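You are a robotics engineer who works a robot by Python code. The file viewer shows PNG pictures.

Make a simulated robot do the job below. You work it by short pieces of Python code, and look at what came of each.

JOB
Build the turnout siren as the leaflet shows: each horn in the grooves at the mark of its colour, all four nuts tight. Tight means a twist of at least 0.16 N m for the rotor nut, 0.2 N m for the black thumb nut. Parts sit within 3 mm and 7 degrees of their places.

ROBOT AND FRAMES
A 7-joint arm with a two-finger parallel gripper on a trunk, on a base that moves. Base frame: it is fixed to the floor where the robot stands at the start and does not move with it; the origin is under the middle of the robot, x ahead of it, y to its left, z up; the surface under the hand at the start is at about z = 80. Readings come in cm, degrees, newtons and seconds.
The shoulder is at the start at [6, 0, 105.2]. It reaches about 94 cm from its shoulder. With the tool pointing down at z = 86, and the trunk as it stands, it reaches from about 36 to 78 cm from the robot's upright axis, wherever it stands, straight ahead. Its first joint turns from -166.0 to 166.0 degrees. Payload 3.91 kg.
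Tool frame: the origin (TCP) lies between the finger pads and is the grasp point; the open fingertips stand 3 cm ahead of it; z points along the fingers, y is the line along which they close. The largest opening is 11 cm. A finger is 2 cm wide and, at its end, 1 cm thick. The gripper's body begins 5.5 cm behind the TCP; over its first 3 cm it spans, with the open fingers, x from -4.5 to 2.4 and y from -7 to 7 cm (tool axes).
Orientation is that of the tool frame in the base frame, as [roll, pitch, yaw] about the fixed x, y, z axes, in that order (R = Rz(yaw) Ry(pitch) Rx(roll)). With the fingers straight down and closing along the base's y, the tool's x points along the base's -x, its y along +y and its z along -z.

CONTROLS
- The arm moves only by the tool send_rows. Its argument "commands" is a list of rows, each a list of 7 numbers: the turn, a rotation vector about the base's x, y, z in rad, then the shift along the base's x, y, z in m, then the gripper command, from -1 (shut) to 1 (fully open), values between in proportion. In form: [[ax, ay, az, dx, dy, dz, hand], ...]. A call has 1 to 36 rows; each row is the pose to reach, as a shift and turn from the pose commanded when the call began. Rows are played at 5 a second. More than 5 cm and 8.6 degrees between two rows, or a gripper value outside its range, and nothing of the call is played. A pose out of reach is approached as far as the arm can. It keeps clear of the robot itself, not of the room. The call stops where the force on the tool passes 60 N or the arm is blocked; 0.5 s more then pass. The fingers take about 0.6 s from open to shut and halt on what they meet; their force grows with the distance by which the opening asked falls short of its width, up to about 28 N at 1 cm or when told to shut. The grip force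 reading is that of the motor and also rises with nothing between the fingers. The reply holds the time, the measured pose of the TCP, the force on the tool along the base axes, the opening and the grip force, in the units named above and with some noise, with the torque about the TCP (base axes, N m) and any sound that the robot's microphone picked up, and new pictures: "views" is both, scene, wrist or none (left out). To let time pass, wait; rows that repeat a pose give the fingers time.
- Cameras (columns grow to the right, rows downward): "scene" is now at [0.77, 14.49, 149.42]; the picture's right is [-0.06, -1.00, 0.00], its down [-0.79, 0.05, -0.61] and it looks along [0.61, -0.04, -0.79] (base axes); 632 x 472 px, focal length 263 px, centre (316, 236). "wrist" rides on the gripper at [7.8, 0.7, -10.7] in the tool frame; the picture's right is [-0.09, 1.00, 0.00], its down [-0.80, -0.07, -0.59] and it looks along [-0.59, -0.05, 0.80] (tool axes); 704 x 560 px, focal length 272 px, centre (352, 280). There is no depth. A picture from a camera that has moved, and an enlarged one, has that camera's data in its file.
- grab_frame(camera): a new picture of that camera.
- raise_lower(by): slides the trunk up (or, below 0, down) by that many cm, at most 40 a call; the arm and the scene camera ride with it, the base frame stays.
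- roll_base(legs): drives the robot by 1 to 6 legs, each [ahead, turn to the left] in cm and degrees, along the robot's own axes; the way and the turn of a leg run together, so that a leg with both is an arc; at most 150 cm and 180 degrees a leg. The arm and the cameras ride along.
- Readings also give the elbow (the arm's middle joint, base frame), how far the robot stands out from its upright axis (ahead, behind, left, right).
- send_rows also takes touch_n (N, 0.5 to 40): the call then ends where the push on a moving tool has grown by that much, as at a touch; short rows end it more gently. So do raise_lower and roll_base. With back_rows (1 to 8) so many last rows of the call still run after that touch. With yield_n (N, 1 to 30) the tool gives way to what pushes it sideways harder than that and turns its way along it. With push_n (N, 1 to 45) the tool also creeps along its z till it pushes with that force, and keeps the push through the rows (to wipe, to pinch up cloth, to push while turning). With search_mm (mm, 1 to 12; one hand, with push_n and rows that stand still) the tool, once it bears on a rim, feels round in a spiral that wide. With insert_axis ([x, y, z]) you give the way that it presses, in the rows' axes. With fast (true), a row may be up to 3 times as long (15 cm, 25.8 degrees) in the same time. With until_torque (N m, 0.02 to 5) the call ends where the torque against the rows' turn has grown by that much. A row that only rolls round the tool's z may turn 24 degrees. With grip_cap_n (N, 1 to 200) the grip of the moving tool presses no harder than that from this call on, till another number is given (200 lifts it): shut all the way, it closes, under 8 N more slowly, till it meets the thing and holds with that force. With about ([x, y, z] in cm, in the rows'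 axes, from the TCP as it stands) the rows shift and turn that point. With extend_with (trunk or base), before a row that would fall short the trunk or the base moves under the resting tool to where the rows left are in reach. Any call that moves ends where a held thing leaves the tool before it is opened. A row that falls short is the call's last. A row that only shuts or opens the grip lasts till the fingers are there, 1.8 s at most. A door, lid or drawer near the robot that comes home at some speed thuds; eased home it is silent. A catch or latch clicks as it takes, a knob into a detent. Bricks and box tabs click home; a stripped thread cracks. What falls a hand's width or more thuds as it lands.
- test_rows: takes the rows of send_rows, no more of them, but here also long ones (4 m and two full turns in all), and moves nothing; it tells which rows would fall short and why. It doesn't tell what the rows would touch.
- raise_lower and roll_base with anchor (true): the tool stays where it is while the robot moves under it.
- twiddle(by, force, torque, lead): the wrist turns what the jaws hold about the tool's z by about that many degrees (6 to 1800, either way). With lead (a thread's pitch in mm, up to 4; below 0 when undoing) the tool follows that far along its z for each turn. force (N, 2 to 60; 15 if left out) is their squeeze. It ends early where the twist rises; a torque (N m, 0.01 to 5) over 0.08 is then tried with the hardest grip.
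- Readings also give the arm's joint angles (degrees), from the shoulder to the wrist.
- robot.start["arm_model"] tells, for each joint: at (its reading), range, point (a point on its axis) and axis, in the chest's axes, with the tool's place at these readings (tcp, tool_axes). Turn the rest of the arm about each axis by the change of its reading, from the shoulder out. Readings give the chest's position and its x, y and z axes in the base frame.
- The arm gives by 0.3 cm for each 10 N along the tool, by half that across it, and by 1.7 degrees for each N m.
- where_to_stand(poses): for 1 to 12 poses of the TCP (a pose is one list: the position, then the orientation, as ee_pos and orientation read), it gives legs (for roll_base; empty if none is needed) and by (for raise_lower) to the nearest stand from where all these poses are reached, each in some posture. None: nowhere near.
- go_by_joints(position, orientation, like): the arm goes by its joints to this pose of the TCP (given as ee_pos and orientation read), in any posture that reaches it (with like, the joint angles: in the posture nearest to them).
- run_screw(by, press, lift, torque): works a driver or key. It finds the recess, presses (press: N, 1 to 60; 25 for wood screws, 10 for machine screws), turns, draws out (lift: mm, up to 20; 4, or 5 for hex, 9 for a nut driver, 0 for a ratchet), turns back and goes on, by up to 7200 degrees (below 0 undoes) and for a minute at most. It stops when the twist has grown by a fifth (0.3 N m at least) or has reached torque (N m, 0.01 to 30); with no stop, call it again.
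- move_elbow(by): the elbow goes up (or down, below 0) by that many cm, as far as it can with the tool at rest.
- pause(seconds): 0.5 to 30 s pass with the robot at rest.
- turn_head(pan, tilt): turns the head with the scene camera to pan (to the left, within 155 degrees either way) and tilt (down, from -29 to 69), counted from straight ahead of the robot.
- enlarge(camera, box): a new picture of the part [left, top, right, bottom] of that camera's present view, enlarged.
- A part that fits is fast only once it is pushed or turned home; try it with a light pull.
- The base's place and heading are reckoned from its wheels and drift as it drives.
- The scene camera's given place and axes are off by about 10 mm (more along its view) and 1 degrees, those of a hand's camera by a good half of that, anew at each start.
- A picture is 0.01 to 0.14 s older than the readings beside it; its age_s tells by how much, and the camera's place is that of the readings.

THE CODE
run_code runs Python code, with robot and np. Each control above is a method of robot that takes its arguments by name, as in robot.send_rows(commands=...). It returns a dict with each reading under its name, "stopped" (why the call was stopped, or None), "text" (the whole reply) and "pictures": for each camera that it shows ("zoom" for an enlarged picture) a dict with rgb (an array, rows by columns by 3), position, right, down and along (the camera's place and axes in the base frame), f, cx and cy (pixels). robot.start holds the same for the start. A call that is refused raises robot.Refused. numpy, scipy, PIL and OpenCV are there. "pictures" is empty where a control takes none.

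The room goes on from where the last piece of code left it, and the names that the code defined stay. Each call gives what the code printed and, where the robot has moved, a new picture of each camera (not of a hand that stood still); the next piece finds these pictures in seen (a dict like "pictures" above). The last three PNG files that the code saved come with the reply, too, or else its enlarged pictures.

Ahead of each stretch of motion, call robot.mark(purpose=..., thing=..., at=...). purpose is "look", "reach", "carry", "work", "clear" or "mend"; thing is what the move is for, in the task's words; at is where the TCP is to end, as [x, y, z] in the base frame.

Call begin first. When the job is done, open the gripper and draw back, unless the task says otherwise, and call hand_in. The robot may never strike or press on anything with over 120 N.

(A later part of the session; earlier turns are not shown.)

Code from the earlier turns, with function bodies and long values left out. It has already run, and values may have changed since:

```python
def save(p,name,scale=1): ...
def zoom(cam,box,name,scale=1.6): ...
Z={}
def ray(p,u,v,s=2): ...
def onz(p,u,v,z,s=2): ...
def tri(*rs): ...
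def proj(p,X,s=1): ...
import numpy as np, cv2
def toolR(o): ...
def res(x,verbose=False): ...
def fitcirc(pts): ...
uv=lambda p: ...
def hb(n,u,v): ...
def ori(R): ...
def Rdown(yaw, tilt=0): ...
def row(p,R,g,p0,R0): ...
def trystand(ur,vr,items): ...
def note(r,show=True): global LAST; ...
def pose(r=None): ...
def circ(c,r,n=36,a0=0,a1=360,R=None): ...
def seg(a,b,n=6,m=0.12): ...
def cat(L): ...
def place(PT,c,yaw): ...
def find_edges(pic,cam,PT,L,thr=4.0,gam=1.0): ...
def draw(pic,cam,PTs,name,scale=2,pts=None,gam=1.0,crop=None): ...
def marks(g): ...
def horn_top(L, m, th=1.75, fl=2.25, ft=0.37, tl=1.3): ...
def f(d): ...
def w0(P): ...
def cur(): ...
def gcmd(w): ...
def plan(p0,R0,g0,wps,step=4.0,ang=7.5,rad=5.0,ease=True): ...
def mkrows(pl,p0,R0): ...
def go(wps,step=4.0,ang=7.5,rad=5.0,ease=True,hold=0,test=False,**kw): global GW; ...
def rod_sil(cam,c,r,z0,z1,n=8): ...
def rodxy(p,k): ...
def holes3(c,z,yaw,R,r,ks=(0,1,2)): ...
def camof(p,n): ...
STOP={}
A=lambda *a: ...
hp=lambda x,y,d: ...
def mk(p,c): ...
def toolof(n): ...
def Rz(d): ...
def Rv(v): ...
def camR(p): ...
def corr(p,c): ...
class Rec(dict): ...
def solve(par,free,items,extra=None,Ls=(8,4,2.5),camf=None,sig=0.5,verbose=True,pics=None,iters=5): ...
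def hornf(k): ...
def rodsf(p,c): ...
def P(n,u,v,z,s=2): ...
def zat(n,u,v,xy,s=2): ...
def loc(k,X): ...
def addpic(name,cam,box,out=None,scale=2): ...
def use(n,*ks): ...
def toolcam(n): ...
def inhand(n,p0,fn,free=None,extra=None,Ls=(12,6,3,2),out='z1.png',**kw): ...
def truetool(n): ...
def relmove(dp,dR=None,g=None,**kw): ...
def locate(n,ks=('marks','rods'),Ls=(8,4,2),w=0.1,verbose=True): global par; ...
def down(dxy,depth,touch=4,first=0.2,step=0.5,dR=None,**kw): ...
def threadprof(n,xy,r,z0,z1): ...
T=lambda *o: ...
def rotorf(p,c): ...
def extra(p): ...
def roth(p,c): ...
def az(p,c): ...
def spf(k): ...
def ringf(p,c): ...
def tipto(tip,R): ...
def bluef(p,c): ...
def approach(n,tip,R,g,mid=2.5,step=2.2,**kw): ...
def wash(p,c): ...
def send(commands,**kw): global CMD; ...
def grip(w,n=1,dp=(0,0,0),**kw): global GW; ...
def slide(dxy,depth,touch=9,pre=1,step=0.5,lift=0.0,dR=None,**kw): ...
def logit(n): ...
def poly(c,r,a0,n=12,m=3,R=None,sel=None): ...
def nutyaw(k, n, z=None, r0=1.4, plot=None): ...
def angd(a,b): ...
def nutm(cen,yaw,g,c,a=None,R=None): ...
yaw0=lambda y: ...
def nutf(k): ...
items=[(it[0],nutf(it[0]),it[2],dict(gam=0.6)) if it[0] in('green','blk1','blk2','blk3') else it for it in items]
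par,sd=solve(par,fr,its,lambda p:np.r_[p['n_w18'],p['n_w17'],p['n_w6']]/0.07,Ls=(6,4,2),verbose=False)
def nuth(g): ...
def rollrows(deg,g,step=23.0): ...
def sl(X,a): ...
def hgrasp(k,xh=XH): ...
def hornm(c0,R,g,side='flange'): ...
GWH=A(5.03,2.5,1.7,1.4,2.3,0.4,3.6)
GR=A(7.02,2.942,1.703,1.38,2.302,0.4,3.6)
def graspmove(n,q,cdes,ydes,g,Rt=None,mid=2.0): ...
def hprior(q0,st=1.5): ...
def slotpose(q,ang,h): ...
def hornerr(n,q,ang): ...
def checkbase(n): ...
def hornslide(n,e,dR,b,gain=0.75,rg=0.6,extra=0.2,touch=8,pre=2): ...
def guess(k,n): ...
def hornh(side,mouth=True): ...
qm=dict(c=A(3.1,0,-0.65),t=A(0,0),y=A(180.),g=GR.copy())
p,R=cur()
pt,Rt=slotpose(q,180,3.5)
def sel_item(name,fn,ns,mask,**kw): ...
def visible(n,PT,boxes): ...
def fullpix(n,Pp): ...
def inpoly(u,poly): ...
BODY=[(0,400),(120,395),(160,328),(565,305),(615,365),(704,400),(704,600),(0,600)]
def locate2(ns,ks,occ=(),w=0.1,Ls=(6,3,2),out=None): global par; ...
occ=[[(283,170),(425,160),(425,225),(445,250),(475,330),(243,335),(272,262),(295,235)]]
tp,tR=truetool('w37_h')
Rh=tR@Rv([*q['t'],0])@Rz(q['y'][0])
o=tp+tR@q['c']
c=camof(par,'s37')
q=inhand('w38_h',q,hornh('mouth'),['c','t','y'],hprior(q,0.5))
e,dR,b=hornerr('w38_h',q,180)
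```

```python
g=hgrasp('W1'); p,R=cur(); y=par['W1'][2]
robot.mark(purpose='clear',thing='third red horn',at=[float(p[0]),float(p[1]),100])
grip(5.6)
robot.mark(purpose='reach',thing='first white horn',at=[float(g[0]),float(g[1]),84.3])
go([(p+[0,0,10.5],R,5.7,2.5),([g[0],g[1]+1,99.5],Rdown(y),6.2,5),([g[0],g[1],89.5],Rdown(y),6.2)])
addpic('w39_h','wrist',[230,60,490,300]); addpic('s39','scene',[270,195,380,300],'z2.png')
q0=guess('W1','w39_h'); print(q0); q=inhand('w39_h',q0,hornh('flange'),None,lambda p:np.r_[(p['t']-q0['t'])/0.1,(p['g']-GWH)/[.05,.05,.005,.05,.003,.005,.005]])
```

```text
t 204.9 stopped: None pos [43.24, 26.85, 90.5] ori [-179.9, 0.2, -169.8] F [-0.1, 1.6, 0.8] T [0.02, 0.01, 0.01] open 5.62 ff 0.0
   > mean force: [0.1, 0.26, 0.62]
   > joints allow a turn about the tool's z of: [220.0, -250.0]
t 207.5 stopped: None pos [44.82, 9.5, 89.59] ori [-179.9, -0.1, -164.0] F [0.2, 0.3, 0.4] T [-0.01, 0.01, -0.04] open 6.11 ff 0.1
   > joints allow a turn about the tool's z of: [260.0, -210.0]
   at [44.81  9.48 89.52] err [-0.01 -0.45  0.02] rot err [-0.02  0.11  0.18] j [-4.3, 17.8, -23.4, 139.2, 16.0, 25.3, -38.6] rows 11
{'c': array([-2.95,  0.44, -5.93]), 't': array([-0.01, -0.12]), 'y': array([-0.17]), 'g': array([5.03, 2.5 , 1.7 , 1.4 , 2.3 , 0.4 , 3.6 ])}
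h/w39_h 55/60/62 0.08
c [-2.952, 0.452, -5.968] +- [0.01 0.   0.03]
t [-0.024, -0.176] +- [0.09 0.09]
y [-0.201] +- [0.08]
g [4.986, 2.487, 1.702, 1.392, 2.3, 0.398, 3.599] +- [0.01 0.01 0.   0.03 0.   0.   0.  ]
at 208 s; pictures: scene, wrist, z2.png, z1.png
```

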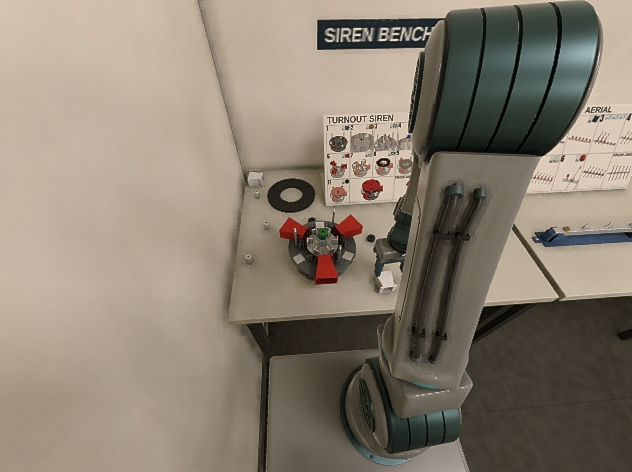

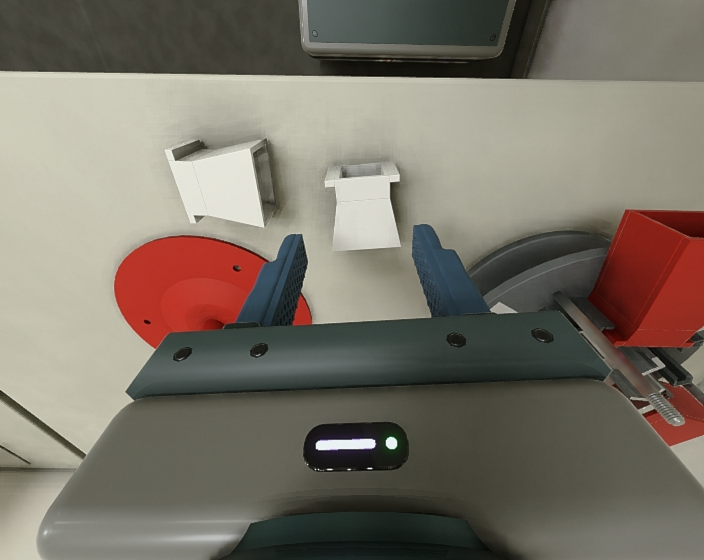

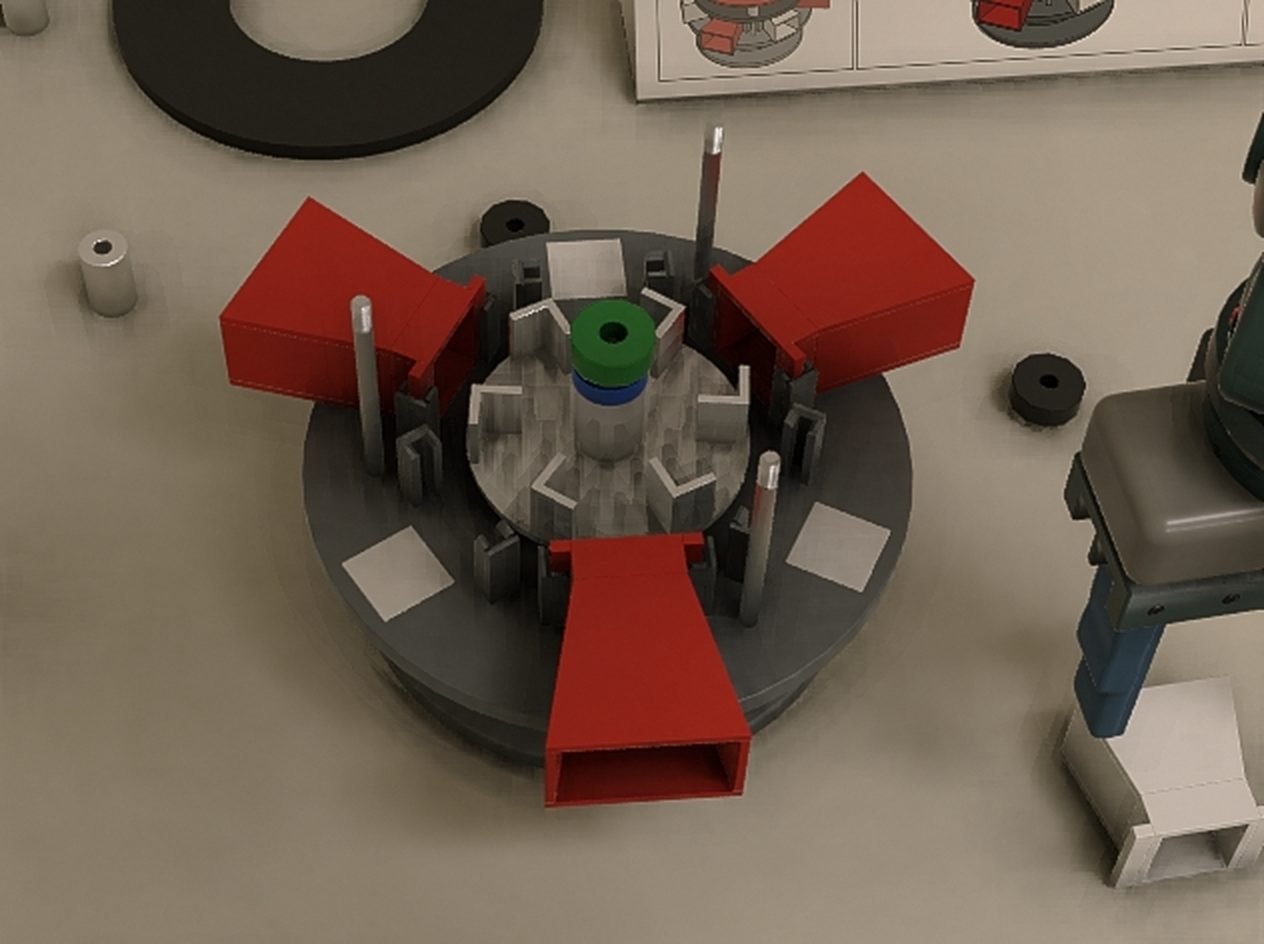

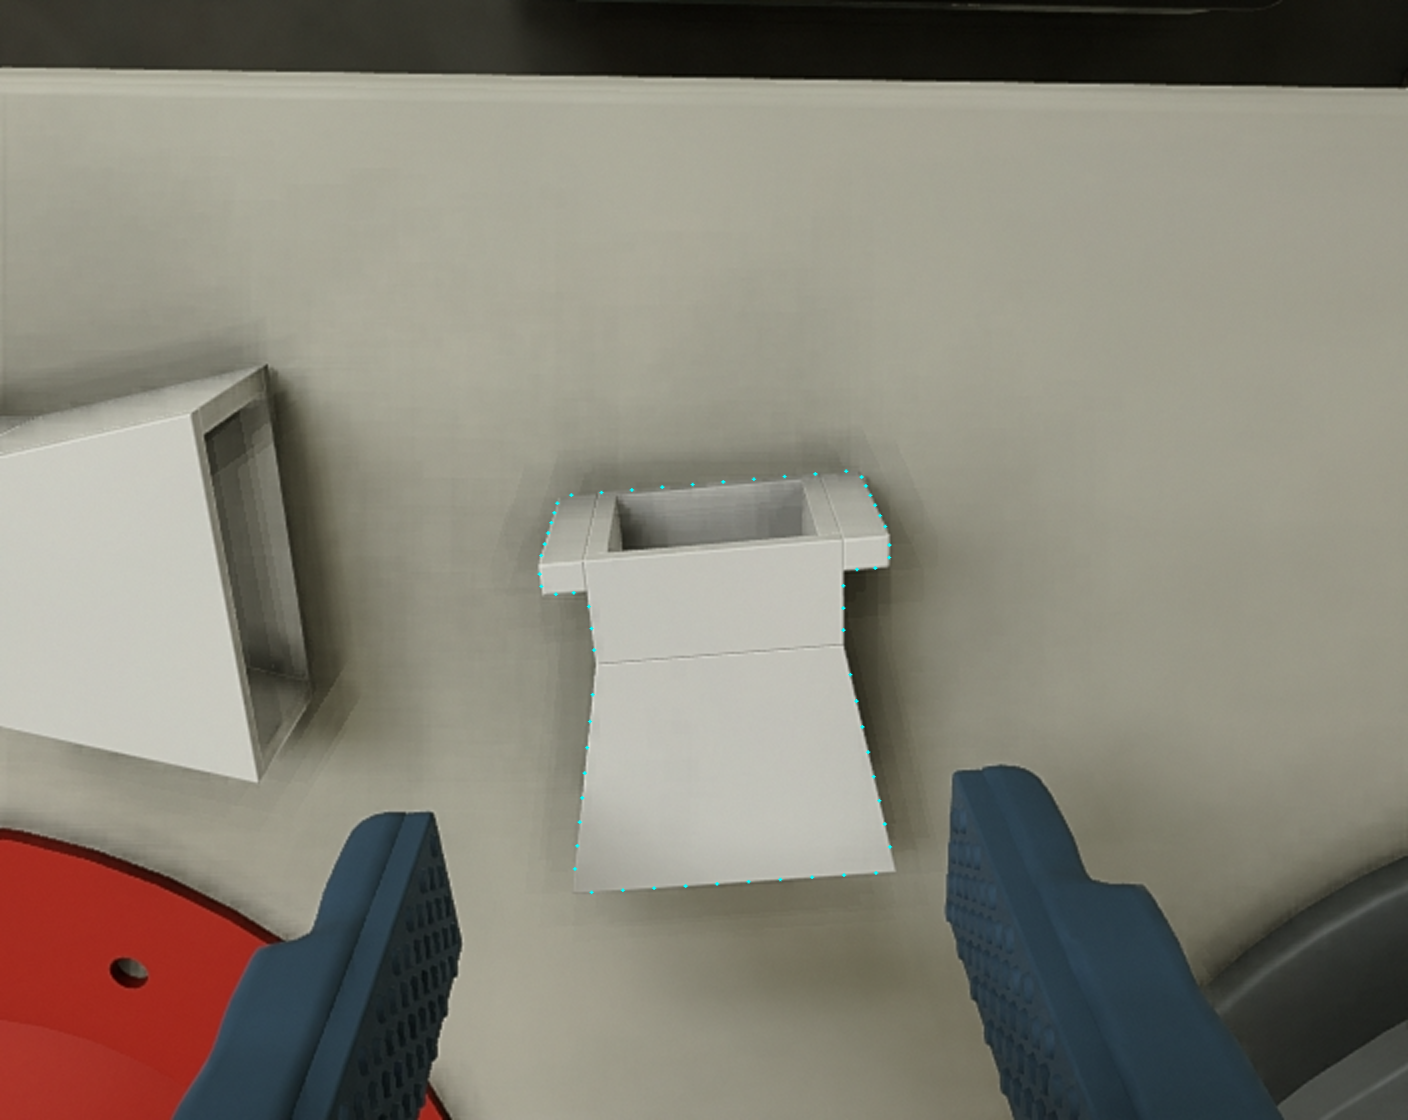

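```python
GWH=A(5.0,2.49,1.702,1.39,2.3,0.4,3.6); q['g']=GWH.copy(); logit('w39_h')
par['rtop']=A(8.6,0.21); par['plr']=A(10.0); par['gn']=A(6.41,5.0)
def rtopf(p,c): return cat([circ((*rodxy(p,k),p['sc'][2]+p['rtop'][0]),p['rtop'][1],10) for k in range(3)])
def platef(p,c):
    Pp,Tt=circ(p['sc'],p['plr'][0],72); d=Pp[:,:2]-c['position'][:2]; n=Pp[:,:2]-p['sc'][:2]
    Pp=Pp.copy(); Pp[(d*n).sum(1)<0,2]-=0.6
    return Pp,Tt
def gnf(p,c):
    cen=p['sc']+[0,0,p['gn'][0]]; return cat([poly(cen,1.29,p['gn'][1],m=2),circ(cen,0.43,12)])
new=[('rtop',rtopf,['w4_q','w29_h','w33_h','w30_h','w10_m','w4_m']),('plate',platef,['w4_m','w16_m','w10_m','w29_m']),('gn',gnf,['w29_m','w33_m','w30_m','w34_m'])]
best=None
for a in range(0,30,5):
    par['gn']=A(6.41,a); pp,s=solve(par,['gn'],new[2:],None,Ls=(5,3,2),verbose=False)
    print(a,pp['gn'],s['gn'])
    if best is None or s['gn'][1]<best[1]: best=(pp['gn'],s['gn'][1])
par['gn']=best[0]
par,s=solve(par,['rtop','plr','gn'],new,None,Ls=(5,3,2)); print(par['rtop'],par['plr'],par['gn']); items+=new
graspmove('w39_h',dict(q,c=q['c']*[1,0.85,1]),(-3.1,0,-0.7),0,5.8)
grip(0)
addpic('w40_h','wrist',[230,100,490,330])
qw=dict(c=A(-3.1,0,-0.65),t=A(0,0),y=A(0.),g=GWH.copy())
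q=inhand('w40_h',qw,hornh('flange'),['c','t','y'],hprior(qw,0.5))
```

```text
true-cmd [ 0.16 -0.1  -0.53] read-cmd [ 0.16 -0.1  -0.53]
0 [6.48 8.92] [0.01 0.42]
5 [6.48 8.92] [0.01 0.42]
10 [6.48 8.92] [0.01 0.42]
15 [6.48 8.92] [0.01 0.42]
20 [6.49 8.96] [0.01 0.42]
25 [ 6.47 31.56] [0.01 0.41]
rtop/w4_q 10/10/30 0.25; rtop/w29_h 6/6/30 0.11; rtop/w33_h 9/10/30 0.19; rtop/w30_h 10/10/30 0.50; rtop/w10_m 19/20/30 0.30; rtop/w4_m 19/19/30 0.25; plate/w4_m 45/52/72 0.45; plate/w16_m 57/61/72 0.53; plate/w10_m 51/55/72 0.41; plate/w29_m 32/33/72 0.47; gn/w29_m 31/31/36 0.38; gn/w33_m 31/32/36 0.44; gn/w30_m 27/27/36 0.34; gn/w34_m 27/27/36 0.12
[8.63 0.2 ] [9.96] [ 6.48 38.93]
d [ 0.03  0.4  -5.26] yaw 15.83726951544183
t 209.0 stopped: None pos [44.64, 10.05, 84.26] ori [-179.9, -0.1, -164.1] F [-0.6, -0.4, 0.1] T [0.01, 0.06, 0.01] open 5.75 ff 0.1
   > joints allow a turn about the tool's z of: [260.0, -220.0]
   at [44.81 10.01 84.34] err [-0.03  0.13  0.08] rot err [ 0.02 -0.07  0.02] j [2.7, 26.2, -14.7, 140.2, 23.7, 15.7, -44.7] rows 5
t 210.0 stopped: None pos [44.66, 10.04, 84.26] ori [-179.9, -0.1, -164.1] F [0.3, -0.1, 0.5] T [0.02, 0.04, 0.0] open 4.45 ff 27.8
   > mean force: [-0.16, -0.14, 0.36]
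   > joints allow a turn about the tool's z of: [260.0, -220.0]
h/w40_h 52/55/62 0.14
c [-3.063, -0.072, -0.713] +- [0.01 0.   0.01]
t [0.066, -0.415] +- [0.12 0.11]
y [0.869] +- [0.08]
g [5.0, 2.49, 1.702, 1.39, 2.3, 0.4, 3.6] +- None
at 210 s; pictures: scene, wrist, z1.png
```

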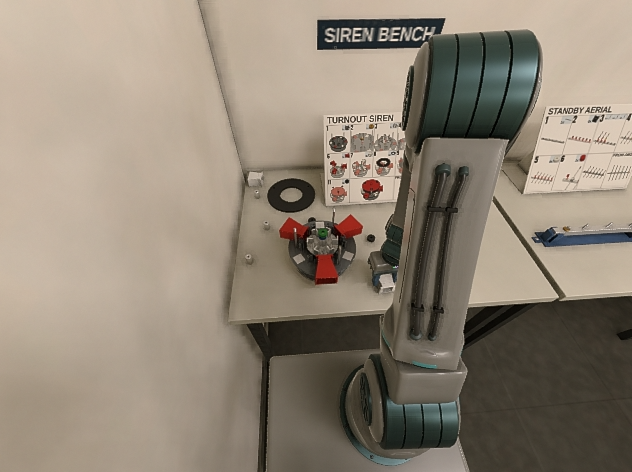

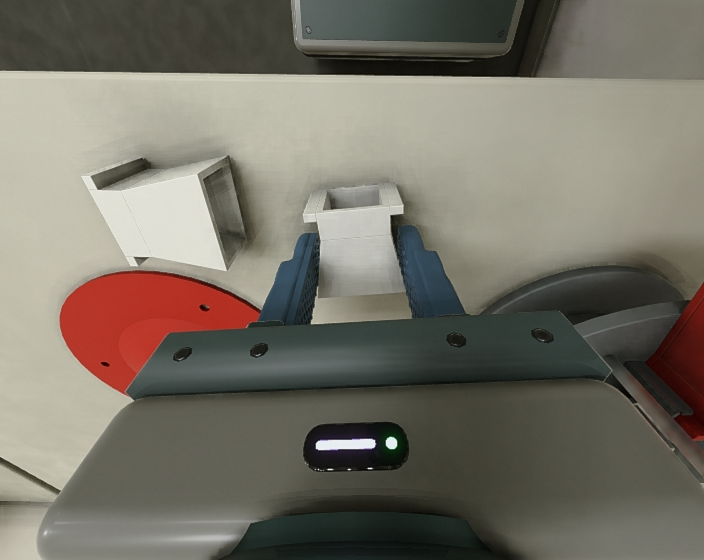

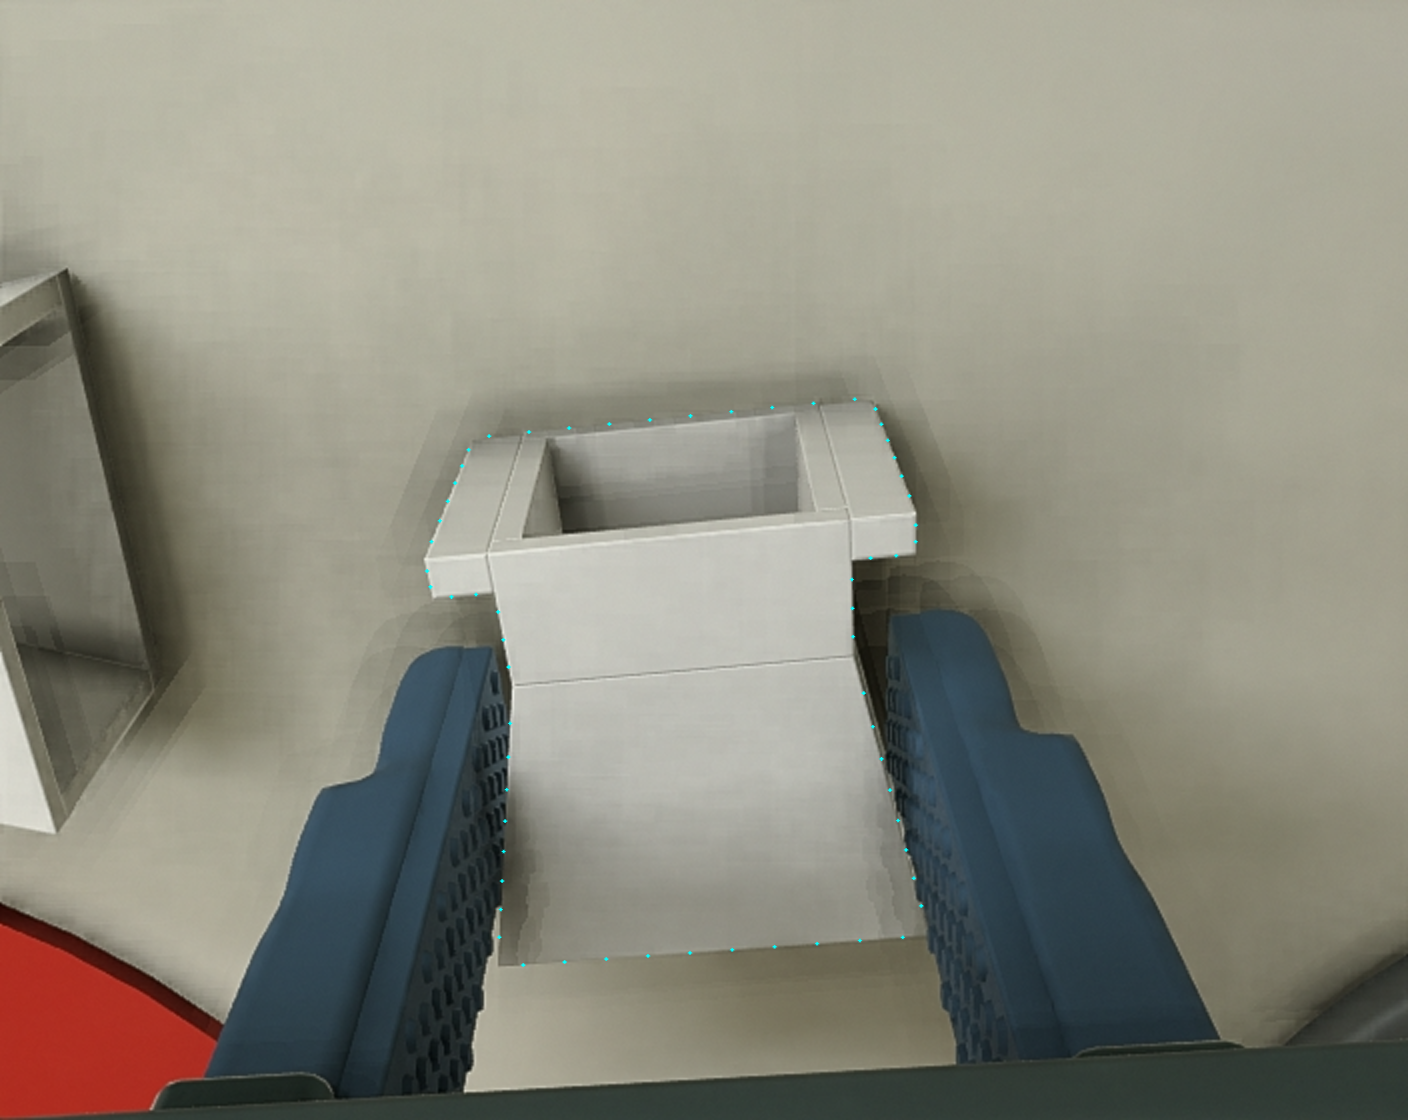

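```python
p,R=cur(); pt,Rt=slotpose(q,240,3.5)
robot.mark(purpose='carry',thing='first white horn into the grooves at a white mark',at=[float(v) for v in slotpose(q,240,0)[0]])
go([(p+[0,0,4.5],Rdown(12),0,1.5),(p+[1,2,16],Rdown(-65),0,5),([pt[0],pt[1],101],Rt,0,2.5),(pt,Rt,0)],ang=8.3)
addpic('w41_h','wrist',[230,100,490,330]);addpic('w41_m','wrist',[60,0,640,320])
OCF=[[(298,178),(410,175),(412,222),(445,250),(475,330),(243,335),(272,262),(297,230)]]
def horns_placed(angs,g): 
    def f(p,c):
        L=[]
        for a in angs:
            Rs=Rz(p['syaw'][0]+a); Pp,Tt=hornm(p['sc']+Rs@A(5.6,0,3.6),Rs,g); L.append((Pp[:26],Tt[:26]))
        return cat(L)
    return f
items.append(('reds',horns_placed((60,180,300),GR),[]))
locate2(['w41_m','w41_h'],('rods','rtop','plate','gn','blk2','lid','lidh','W2'),OCF,out='z2.png'); logit('w41_m')
q=inhand('w41_h',q,hornh('flange'),['c','t','y'],hprior(q,0.5)); e,dR,b=hornerr('w41_h',q,240)
```

```text
t 214.5 stopped: None pos [48.58, 20.44, 93.82] ori [-179.7, -0.7, 69.7] F [0.2, 0.3, 0.0] T [-0.04, -0.04, 0.0] open 4.45 ff 27.9
   > joints allow a turn about the tool's z of: [110.0, -360.0]
   at [48.58 20.34 93.76] err [-0.39  0.04 -0.24] rot err [0.21 0.09 0.25] j [-40.6, 20.2, -45.6, 130.3, 25.0, 37.8, 96.8] rows 20
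rods/w41_m 25/27/45 0.13; rods/w41_h 13/13/45 0.09; lidh/w41_m 13/14/14 0.35; lid/w41_m 18/18/18 0.04; lid/w41_h 4/4/18 0.11; blk2/w41_m 8/9/30 0.07; blk2/w41_h 3/3/30 0.21; rtop/w41_m 9/9/28 0.17; rtop/w41_h 6/7/28 0.20; plate/w41_m 18/18/62 0.38; plate/w41_h 7/7/62 0.28; gn/w41_m 31/31/36 0.27
n_w41 [ 0.05  0.   -0.   -0.04  0.04 -0.07] [0.01 0.01 0.01 0.03 0.02 0.02]
   true-cmd [-0.19  0.02 -0.69] read-cmd [-0.24  0.05 -0.69]
h/w41_h 52/58/62 0.12
c [-3.066, -0.072, -0.679] +- [0.01 0.   0.01]
t [0.147, -0.173] +- [0.12 0.1 ]
y [0.894] +- [0.08]
g [5.0, 2.49, 1.702, 1.39, 2.3, 0.4, 3.6] +- None
flange foot: radial 0.082 lateral -0.346 height 3.310 roll,pitch,yaw [-0.08  0.37  0.36]
at 214 s; pictures: scene, wrist, z2.png, z1.png
```

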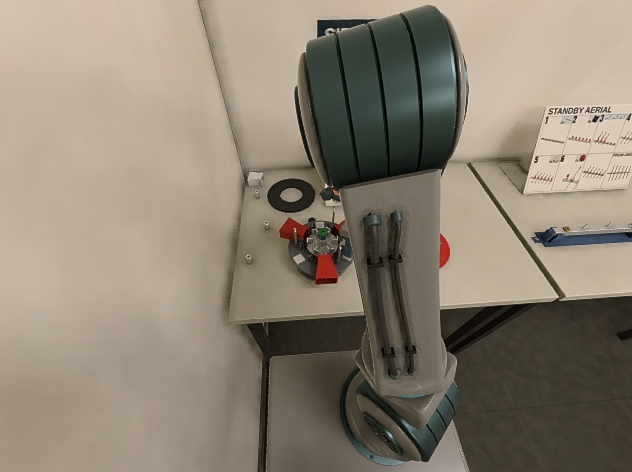

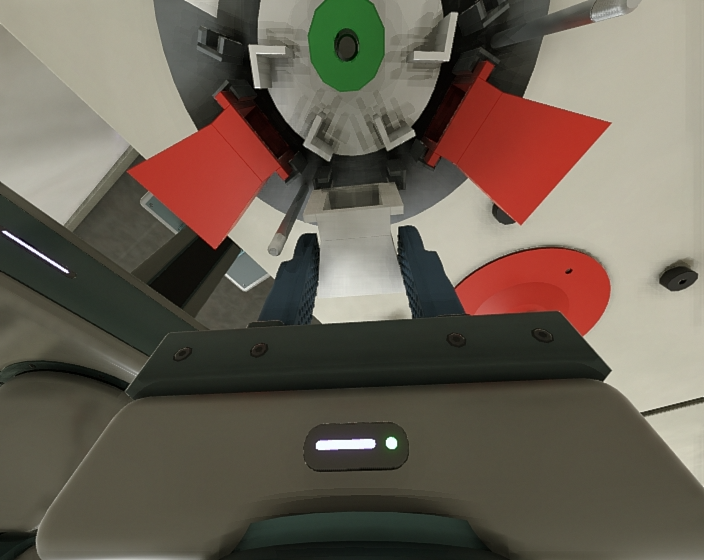

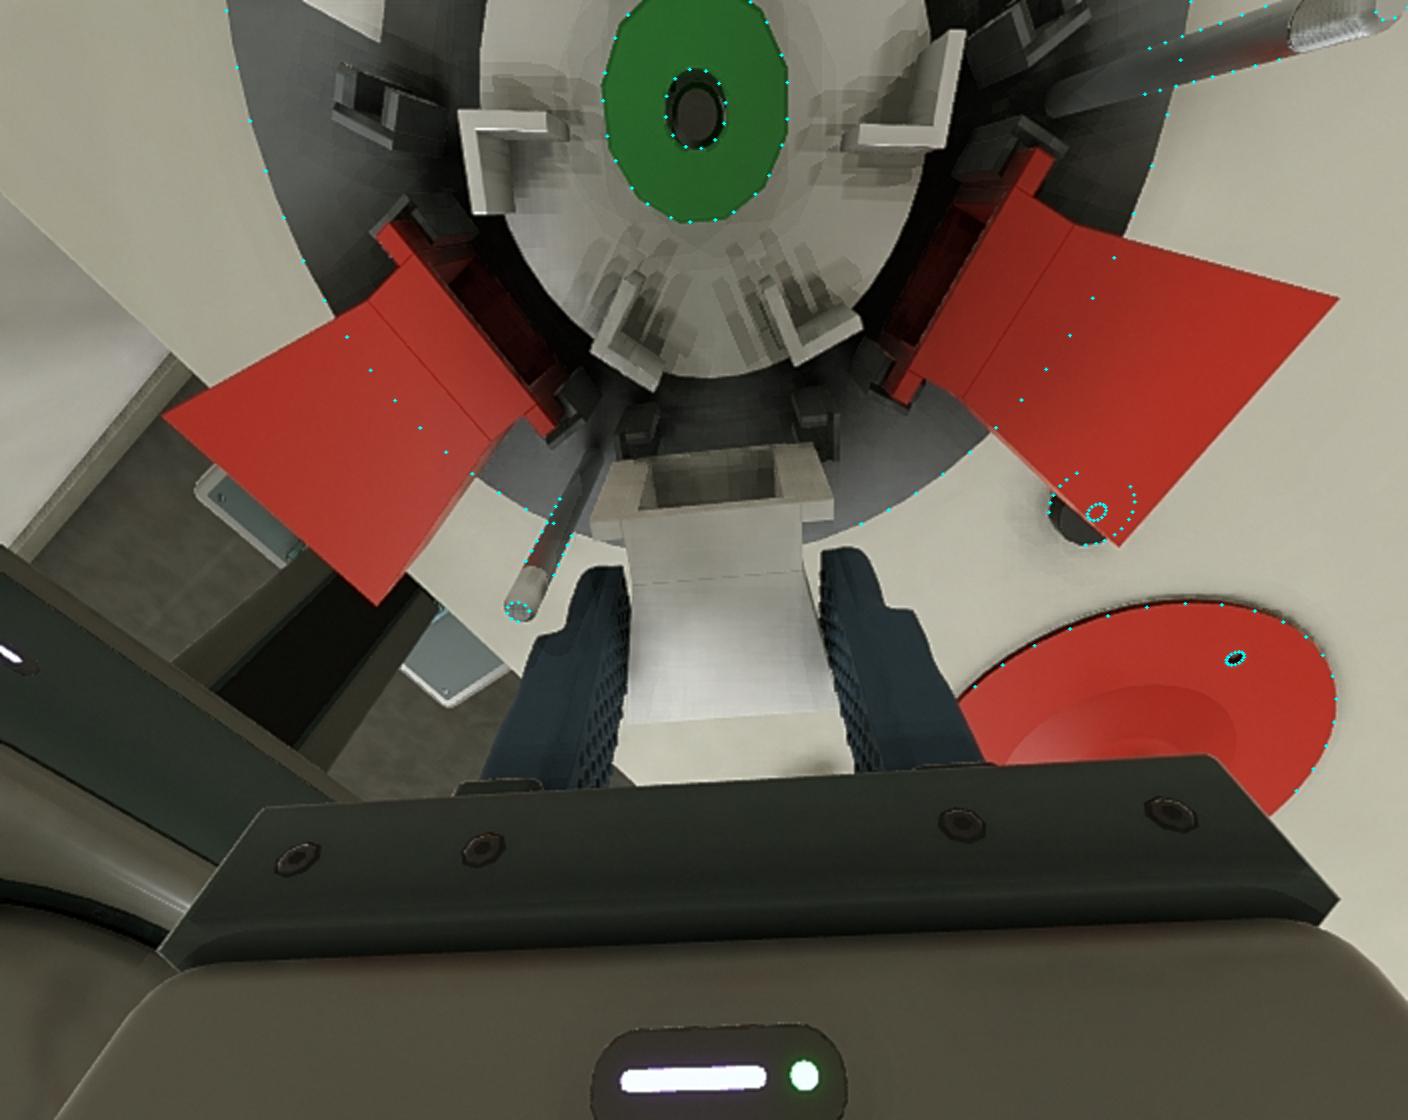

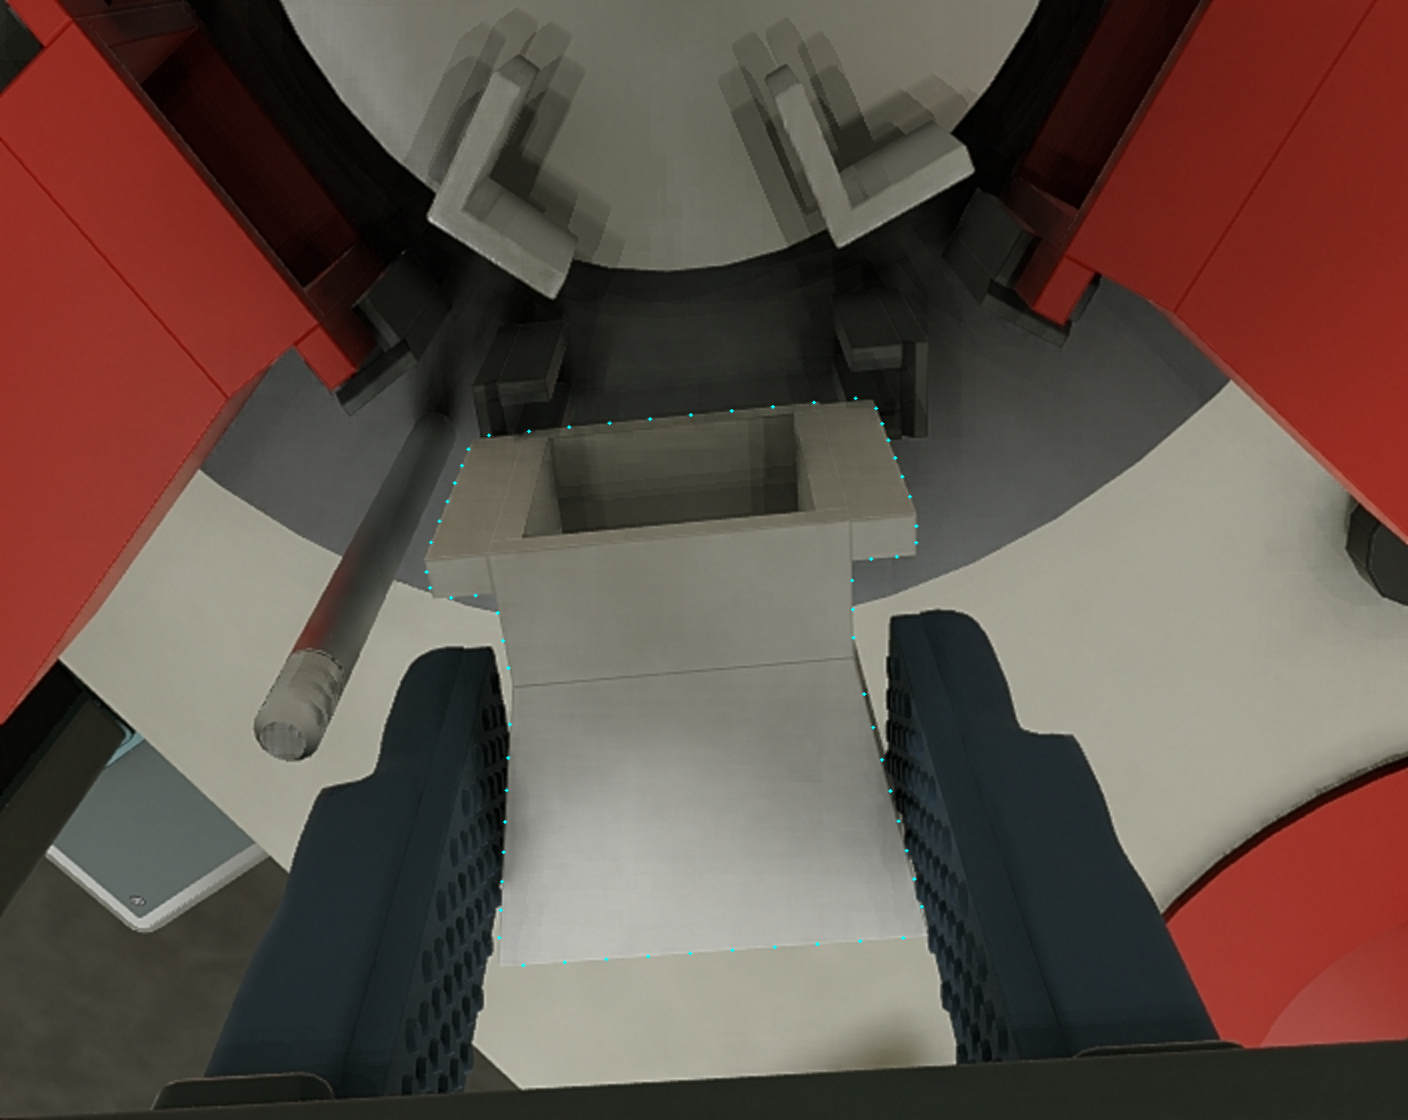

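```python
hornslide('w41_h',e,dR,b,gain=0.78,extra=0.3)
addpic('w42_h','wrist',[230,100,490,330]);addpic('w42_m','wrist',[60,0,640,320])
locate2(['w42_m','w42_h'],('rods','rtop','plate','gn','lid','lidh'),OCF); logit('w42_m')
q=inhand('w42_h',q,hornh('flange'),['c','t','y'],hprior(q,0.2)); e,dR,b=hornerr('w42_h',q,240)
```

```text
shift [ 0.27 -0.01  0.01] turn [-0.22  0.03 -0.22]
t 217.3 stopped: stopped in row 11: the force on the tool changed by as much as was asked; the commanded pose now lies on the row's line, as far along as the tool got pos [49.04, 20.32, 90.56] ori [-179.9, -0.2, 69.2] F [0.2, 0.3, 1.1] T [-0.03, -0.02, 0.04] open 4.45 ff 28.0
   > joints allow a turn about the tool's z of: [110.0, -360.0]
   > stopped in row 11: the force on the tool changed by as much as was asked; the commanded pose now lies on the row's line, as far along as the tool got
   at [49.05 20.38 90.44] moved [ 0.46  0.03 -3.32]
rods/w42_m 22/22/47 0.11; rods/w42_h 15/15/47 0.06; lidh/w42_m 14/14/14 0.45; lid/w42_m 18/18/18 0.05; lid/w42_h 3/3/18 0.19; rtop/w42_m 10/10/30 0.13; rtop/w42_h 10/10/30 0.10; plate/w42_m 14/15/61 0.57; plate/w42_h 6/6/61 0.52; gn/w42_m 27/28/36 0.28; gn/w42_h 2/3/36 0.92
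n_w42 [ 0.02  0.02 -0.01 -0.17 -0.09 -0.07] [0.   0.01 0.   0.04 0.02 0.02]
   true-cmd [-0.06  0.06 -0.65] read-cmd [-0.04  0.1  -0.69]
h/w42_h 42/43/62 0.15
c [-3.057, -0.073, -0.664] +- [0.01 0.   0.01]
t [0.153, -0.009] +- [0.16 0.1 ]
y [0.912] +- [0.08]
g [5.0, 2.49, 1.702, 1.39, 2.3, 0.4, 3.6] +- None
flange foot: radial -0.041 lateral 0.060 height 0.016 roll,pitch,yaw [ 0.13  0.01 -0.09]
at 217 s; pictures: scene, wrist, z1.png
```

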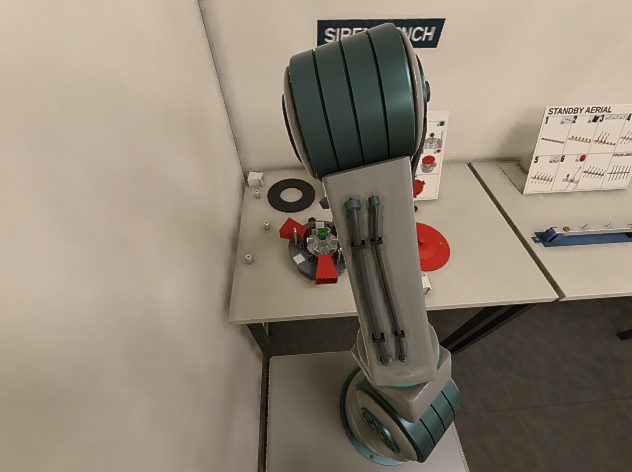

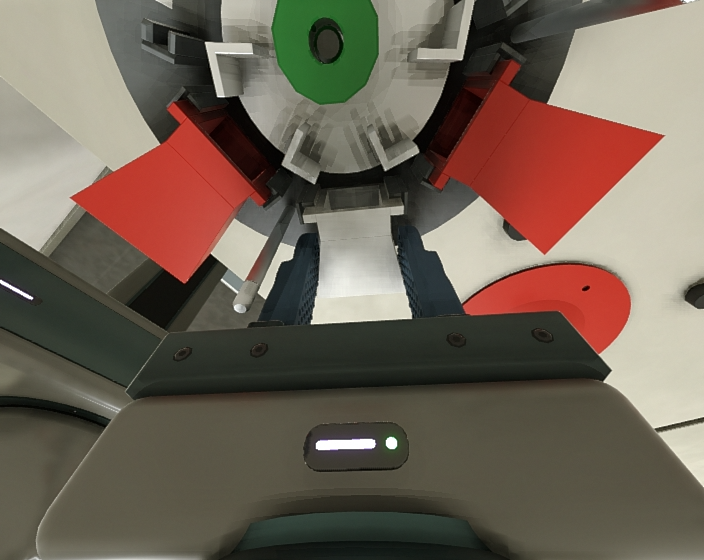

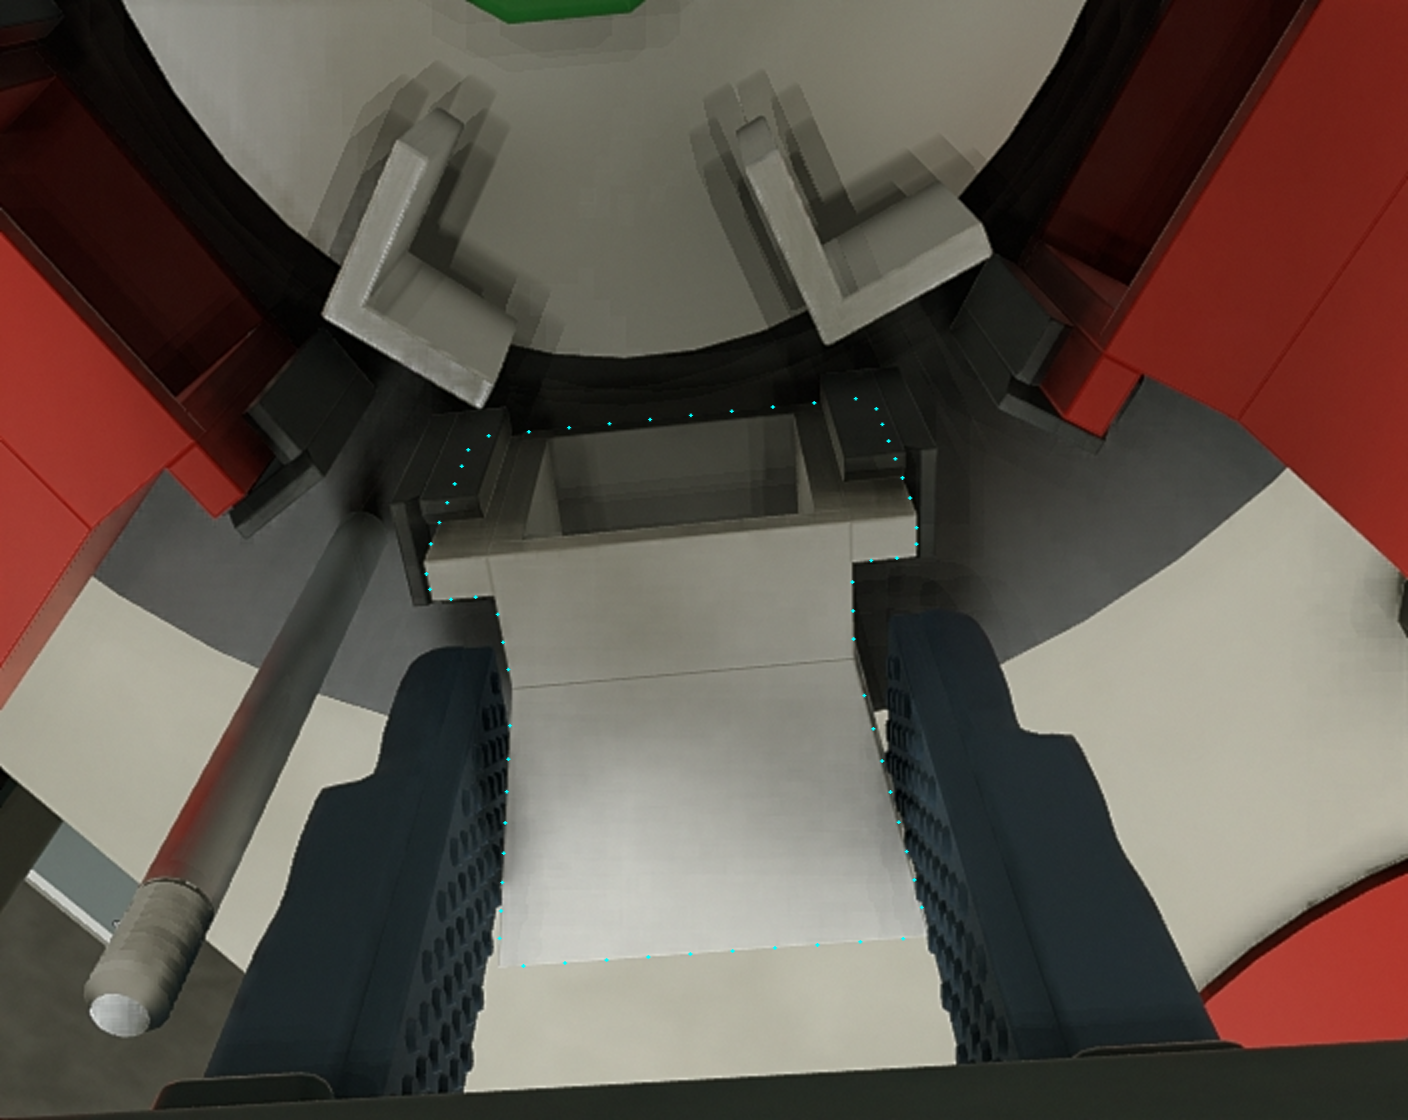

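```python
g=hgrasp('W2'); p,R=cur(); y=par['W2'][2]-180
robot.mark(purpose='clear',thing='first white horn',at=[float(p[0]),float(p[1]),96])
grip(5.6)
robot.mark(purpose='reach',thing='second white horn',at=[float(g[0]),float(g[1]),84.3])
go([(p+[-0.1,-0.3,6.5],R,5.7,2.5),([g[0],g[1]+0.5,96],Rdown(y-2),6.2,4),([g[0],g[1],89.5],Rdown(y),6.2)])
addpic('w43_h','wrist',[230,60,490,300])
q0=guess('W2','w43_h'); q=inhand('w43_h',q0,hornh('mouth'),['c','t','y'],hprior(q0,0.1)); logit('w43_h')
```

```text
t 217.9 stopped: None pos [49.02, 20.46, 90.51] ori [-179.9, -0.2, 69.2] F [-0.4, 0.3, 0.0] T [0.0, -0.01, -0.01] open 5.66 ff 0.0
   > mean force: [-0.02, 0.06, 0.34]
   > joints allow a turn about the tool's z of: [110.0, -360.0]
t 220.3 stopped: None pos [44.19, 0.89, 89.6] ori [-179.6, -0.2, 99.5] F [0.3, 0.1, 0.2] T [-0.01, 0.0, -0.01] open 6.18 ff 0.1
   > joints allow a turn about the tool's z of: [180.0, -300.0]
   at [44.05  0.89 89.46] err [-0.21 -0.07 -0.04] rot err [-0.11  0.28 -0.27] j [-2.6, 22.5, -38.4, 136.3, 29.0, 29.2, 30.9] rows 10
h/w43_h 55/61/64 0.21
c [3.087, 0.134, -5.932] +- [0.01 0.   0.02]
t [0.348, 0.05] +- [0.09 0.1 ]
y [180.121] +- [0.08]
g [5.0, 2.49, 1.702, 1.39, 2.3, 0.4, 3.6] +- None
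   true-cmd [-0.27  0.13 -0.74] read-cmd [-0.27  0.13 -0.74]
at 220 s; pictures: scene, wrist, z1.png
```

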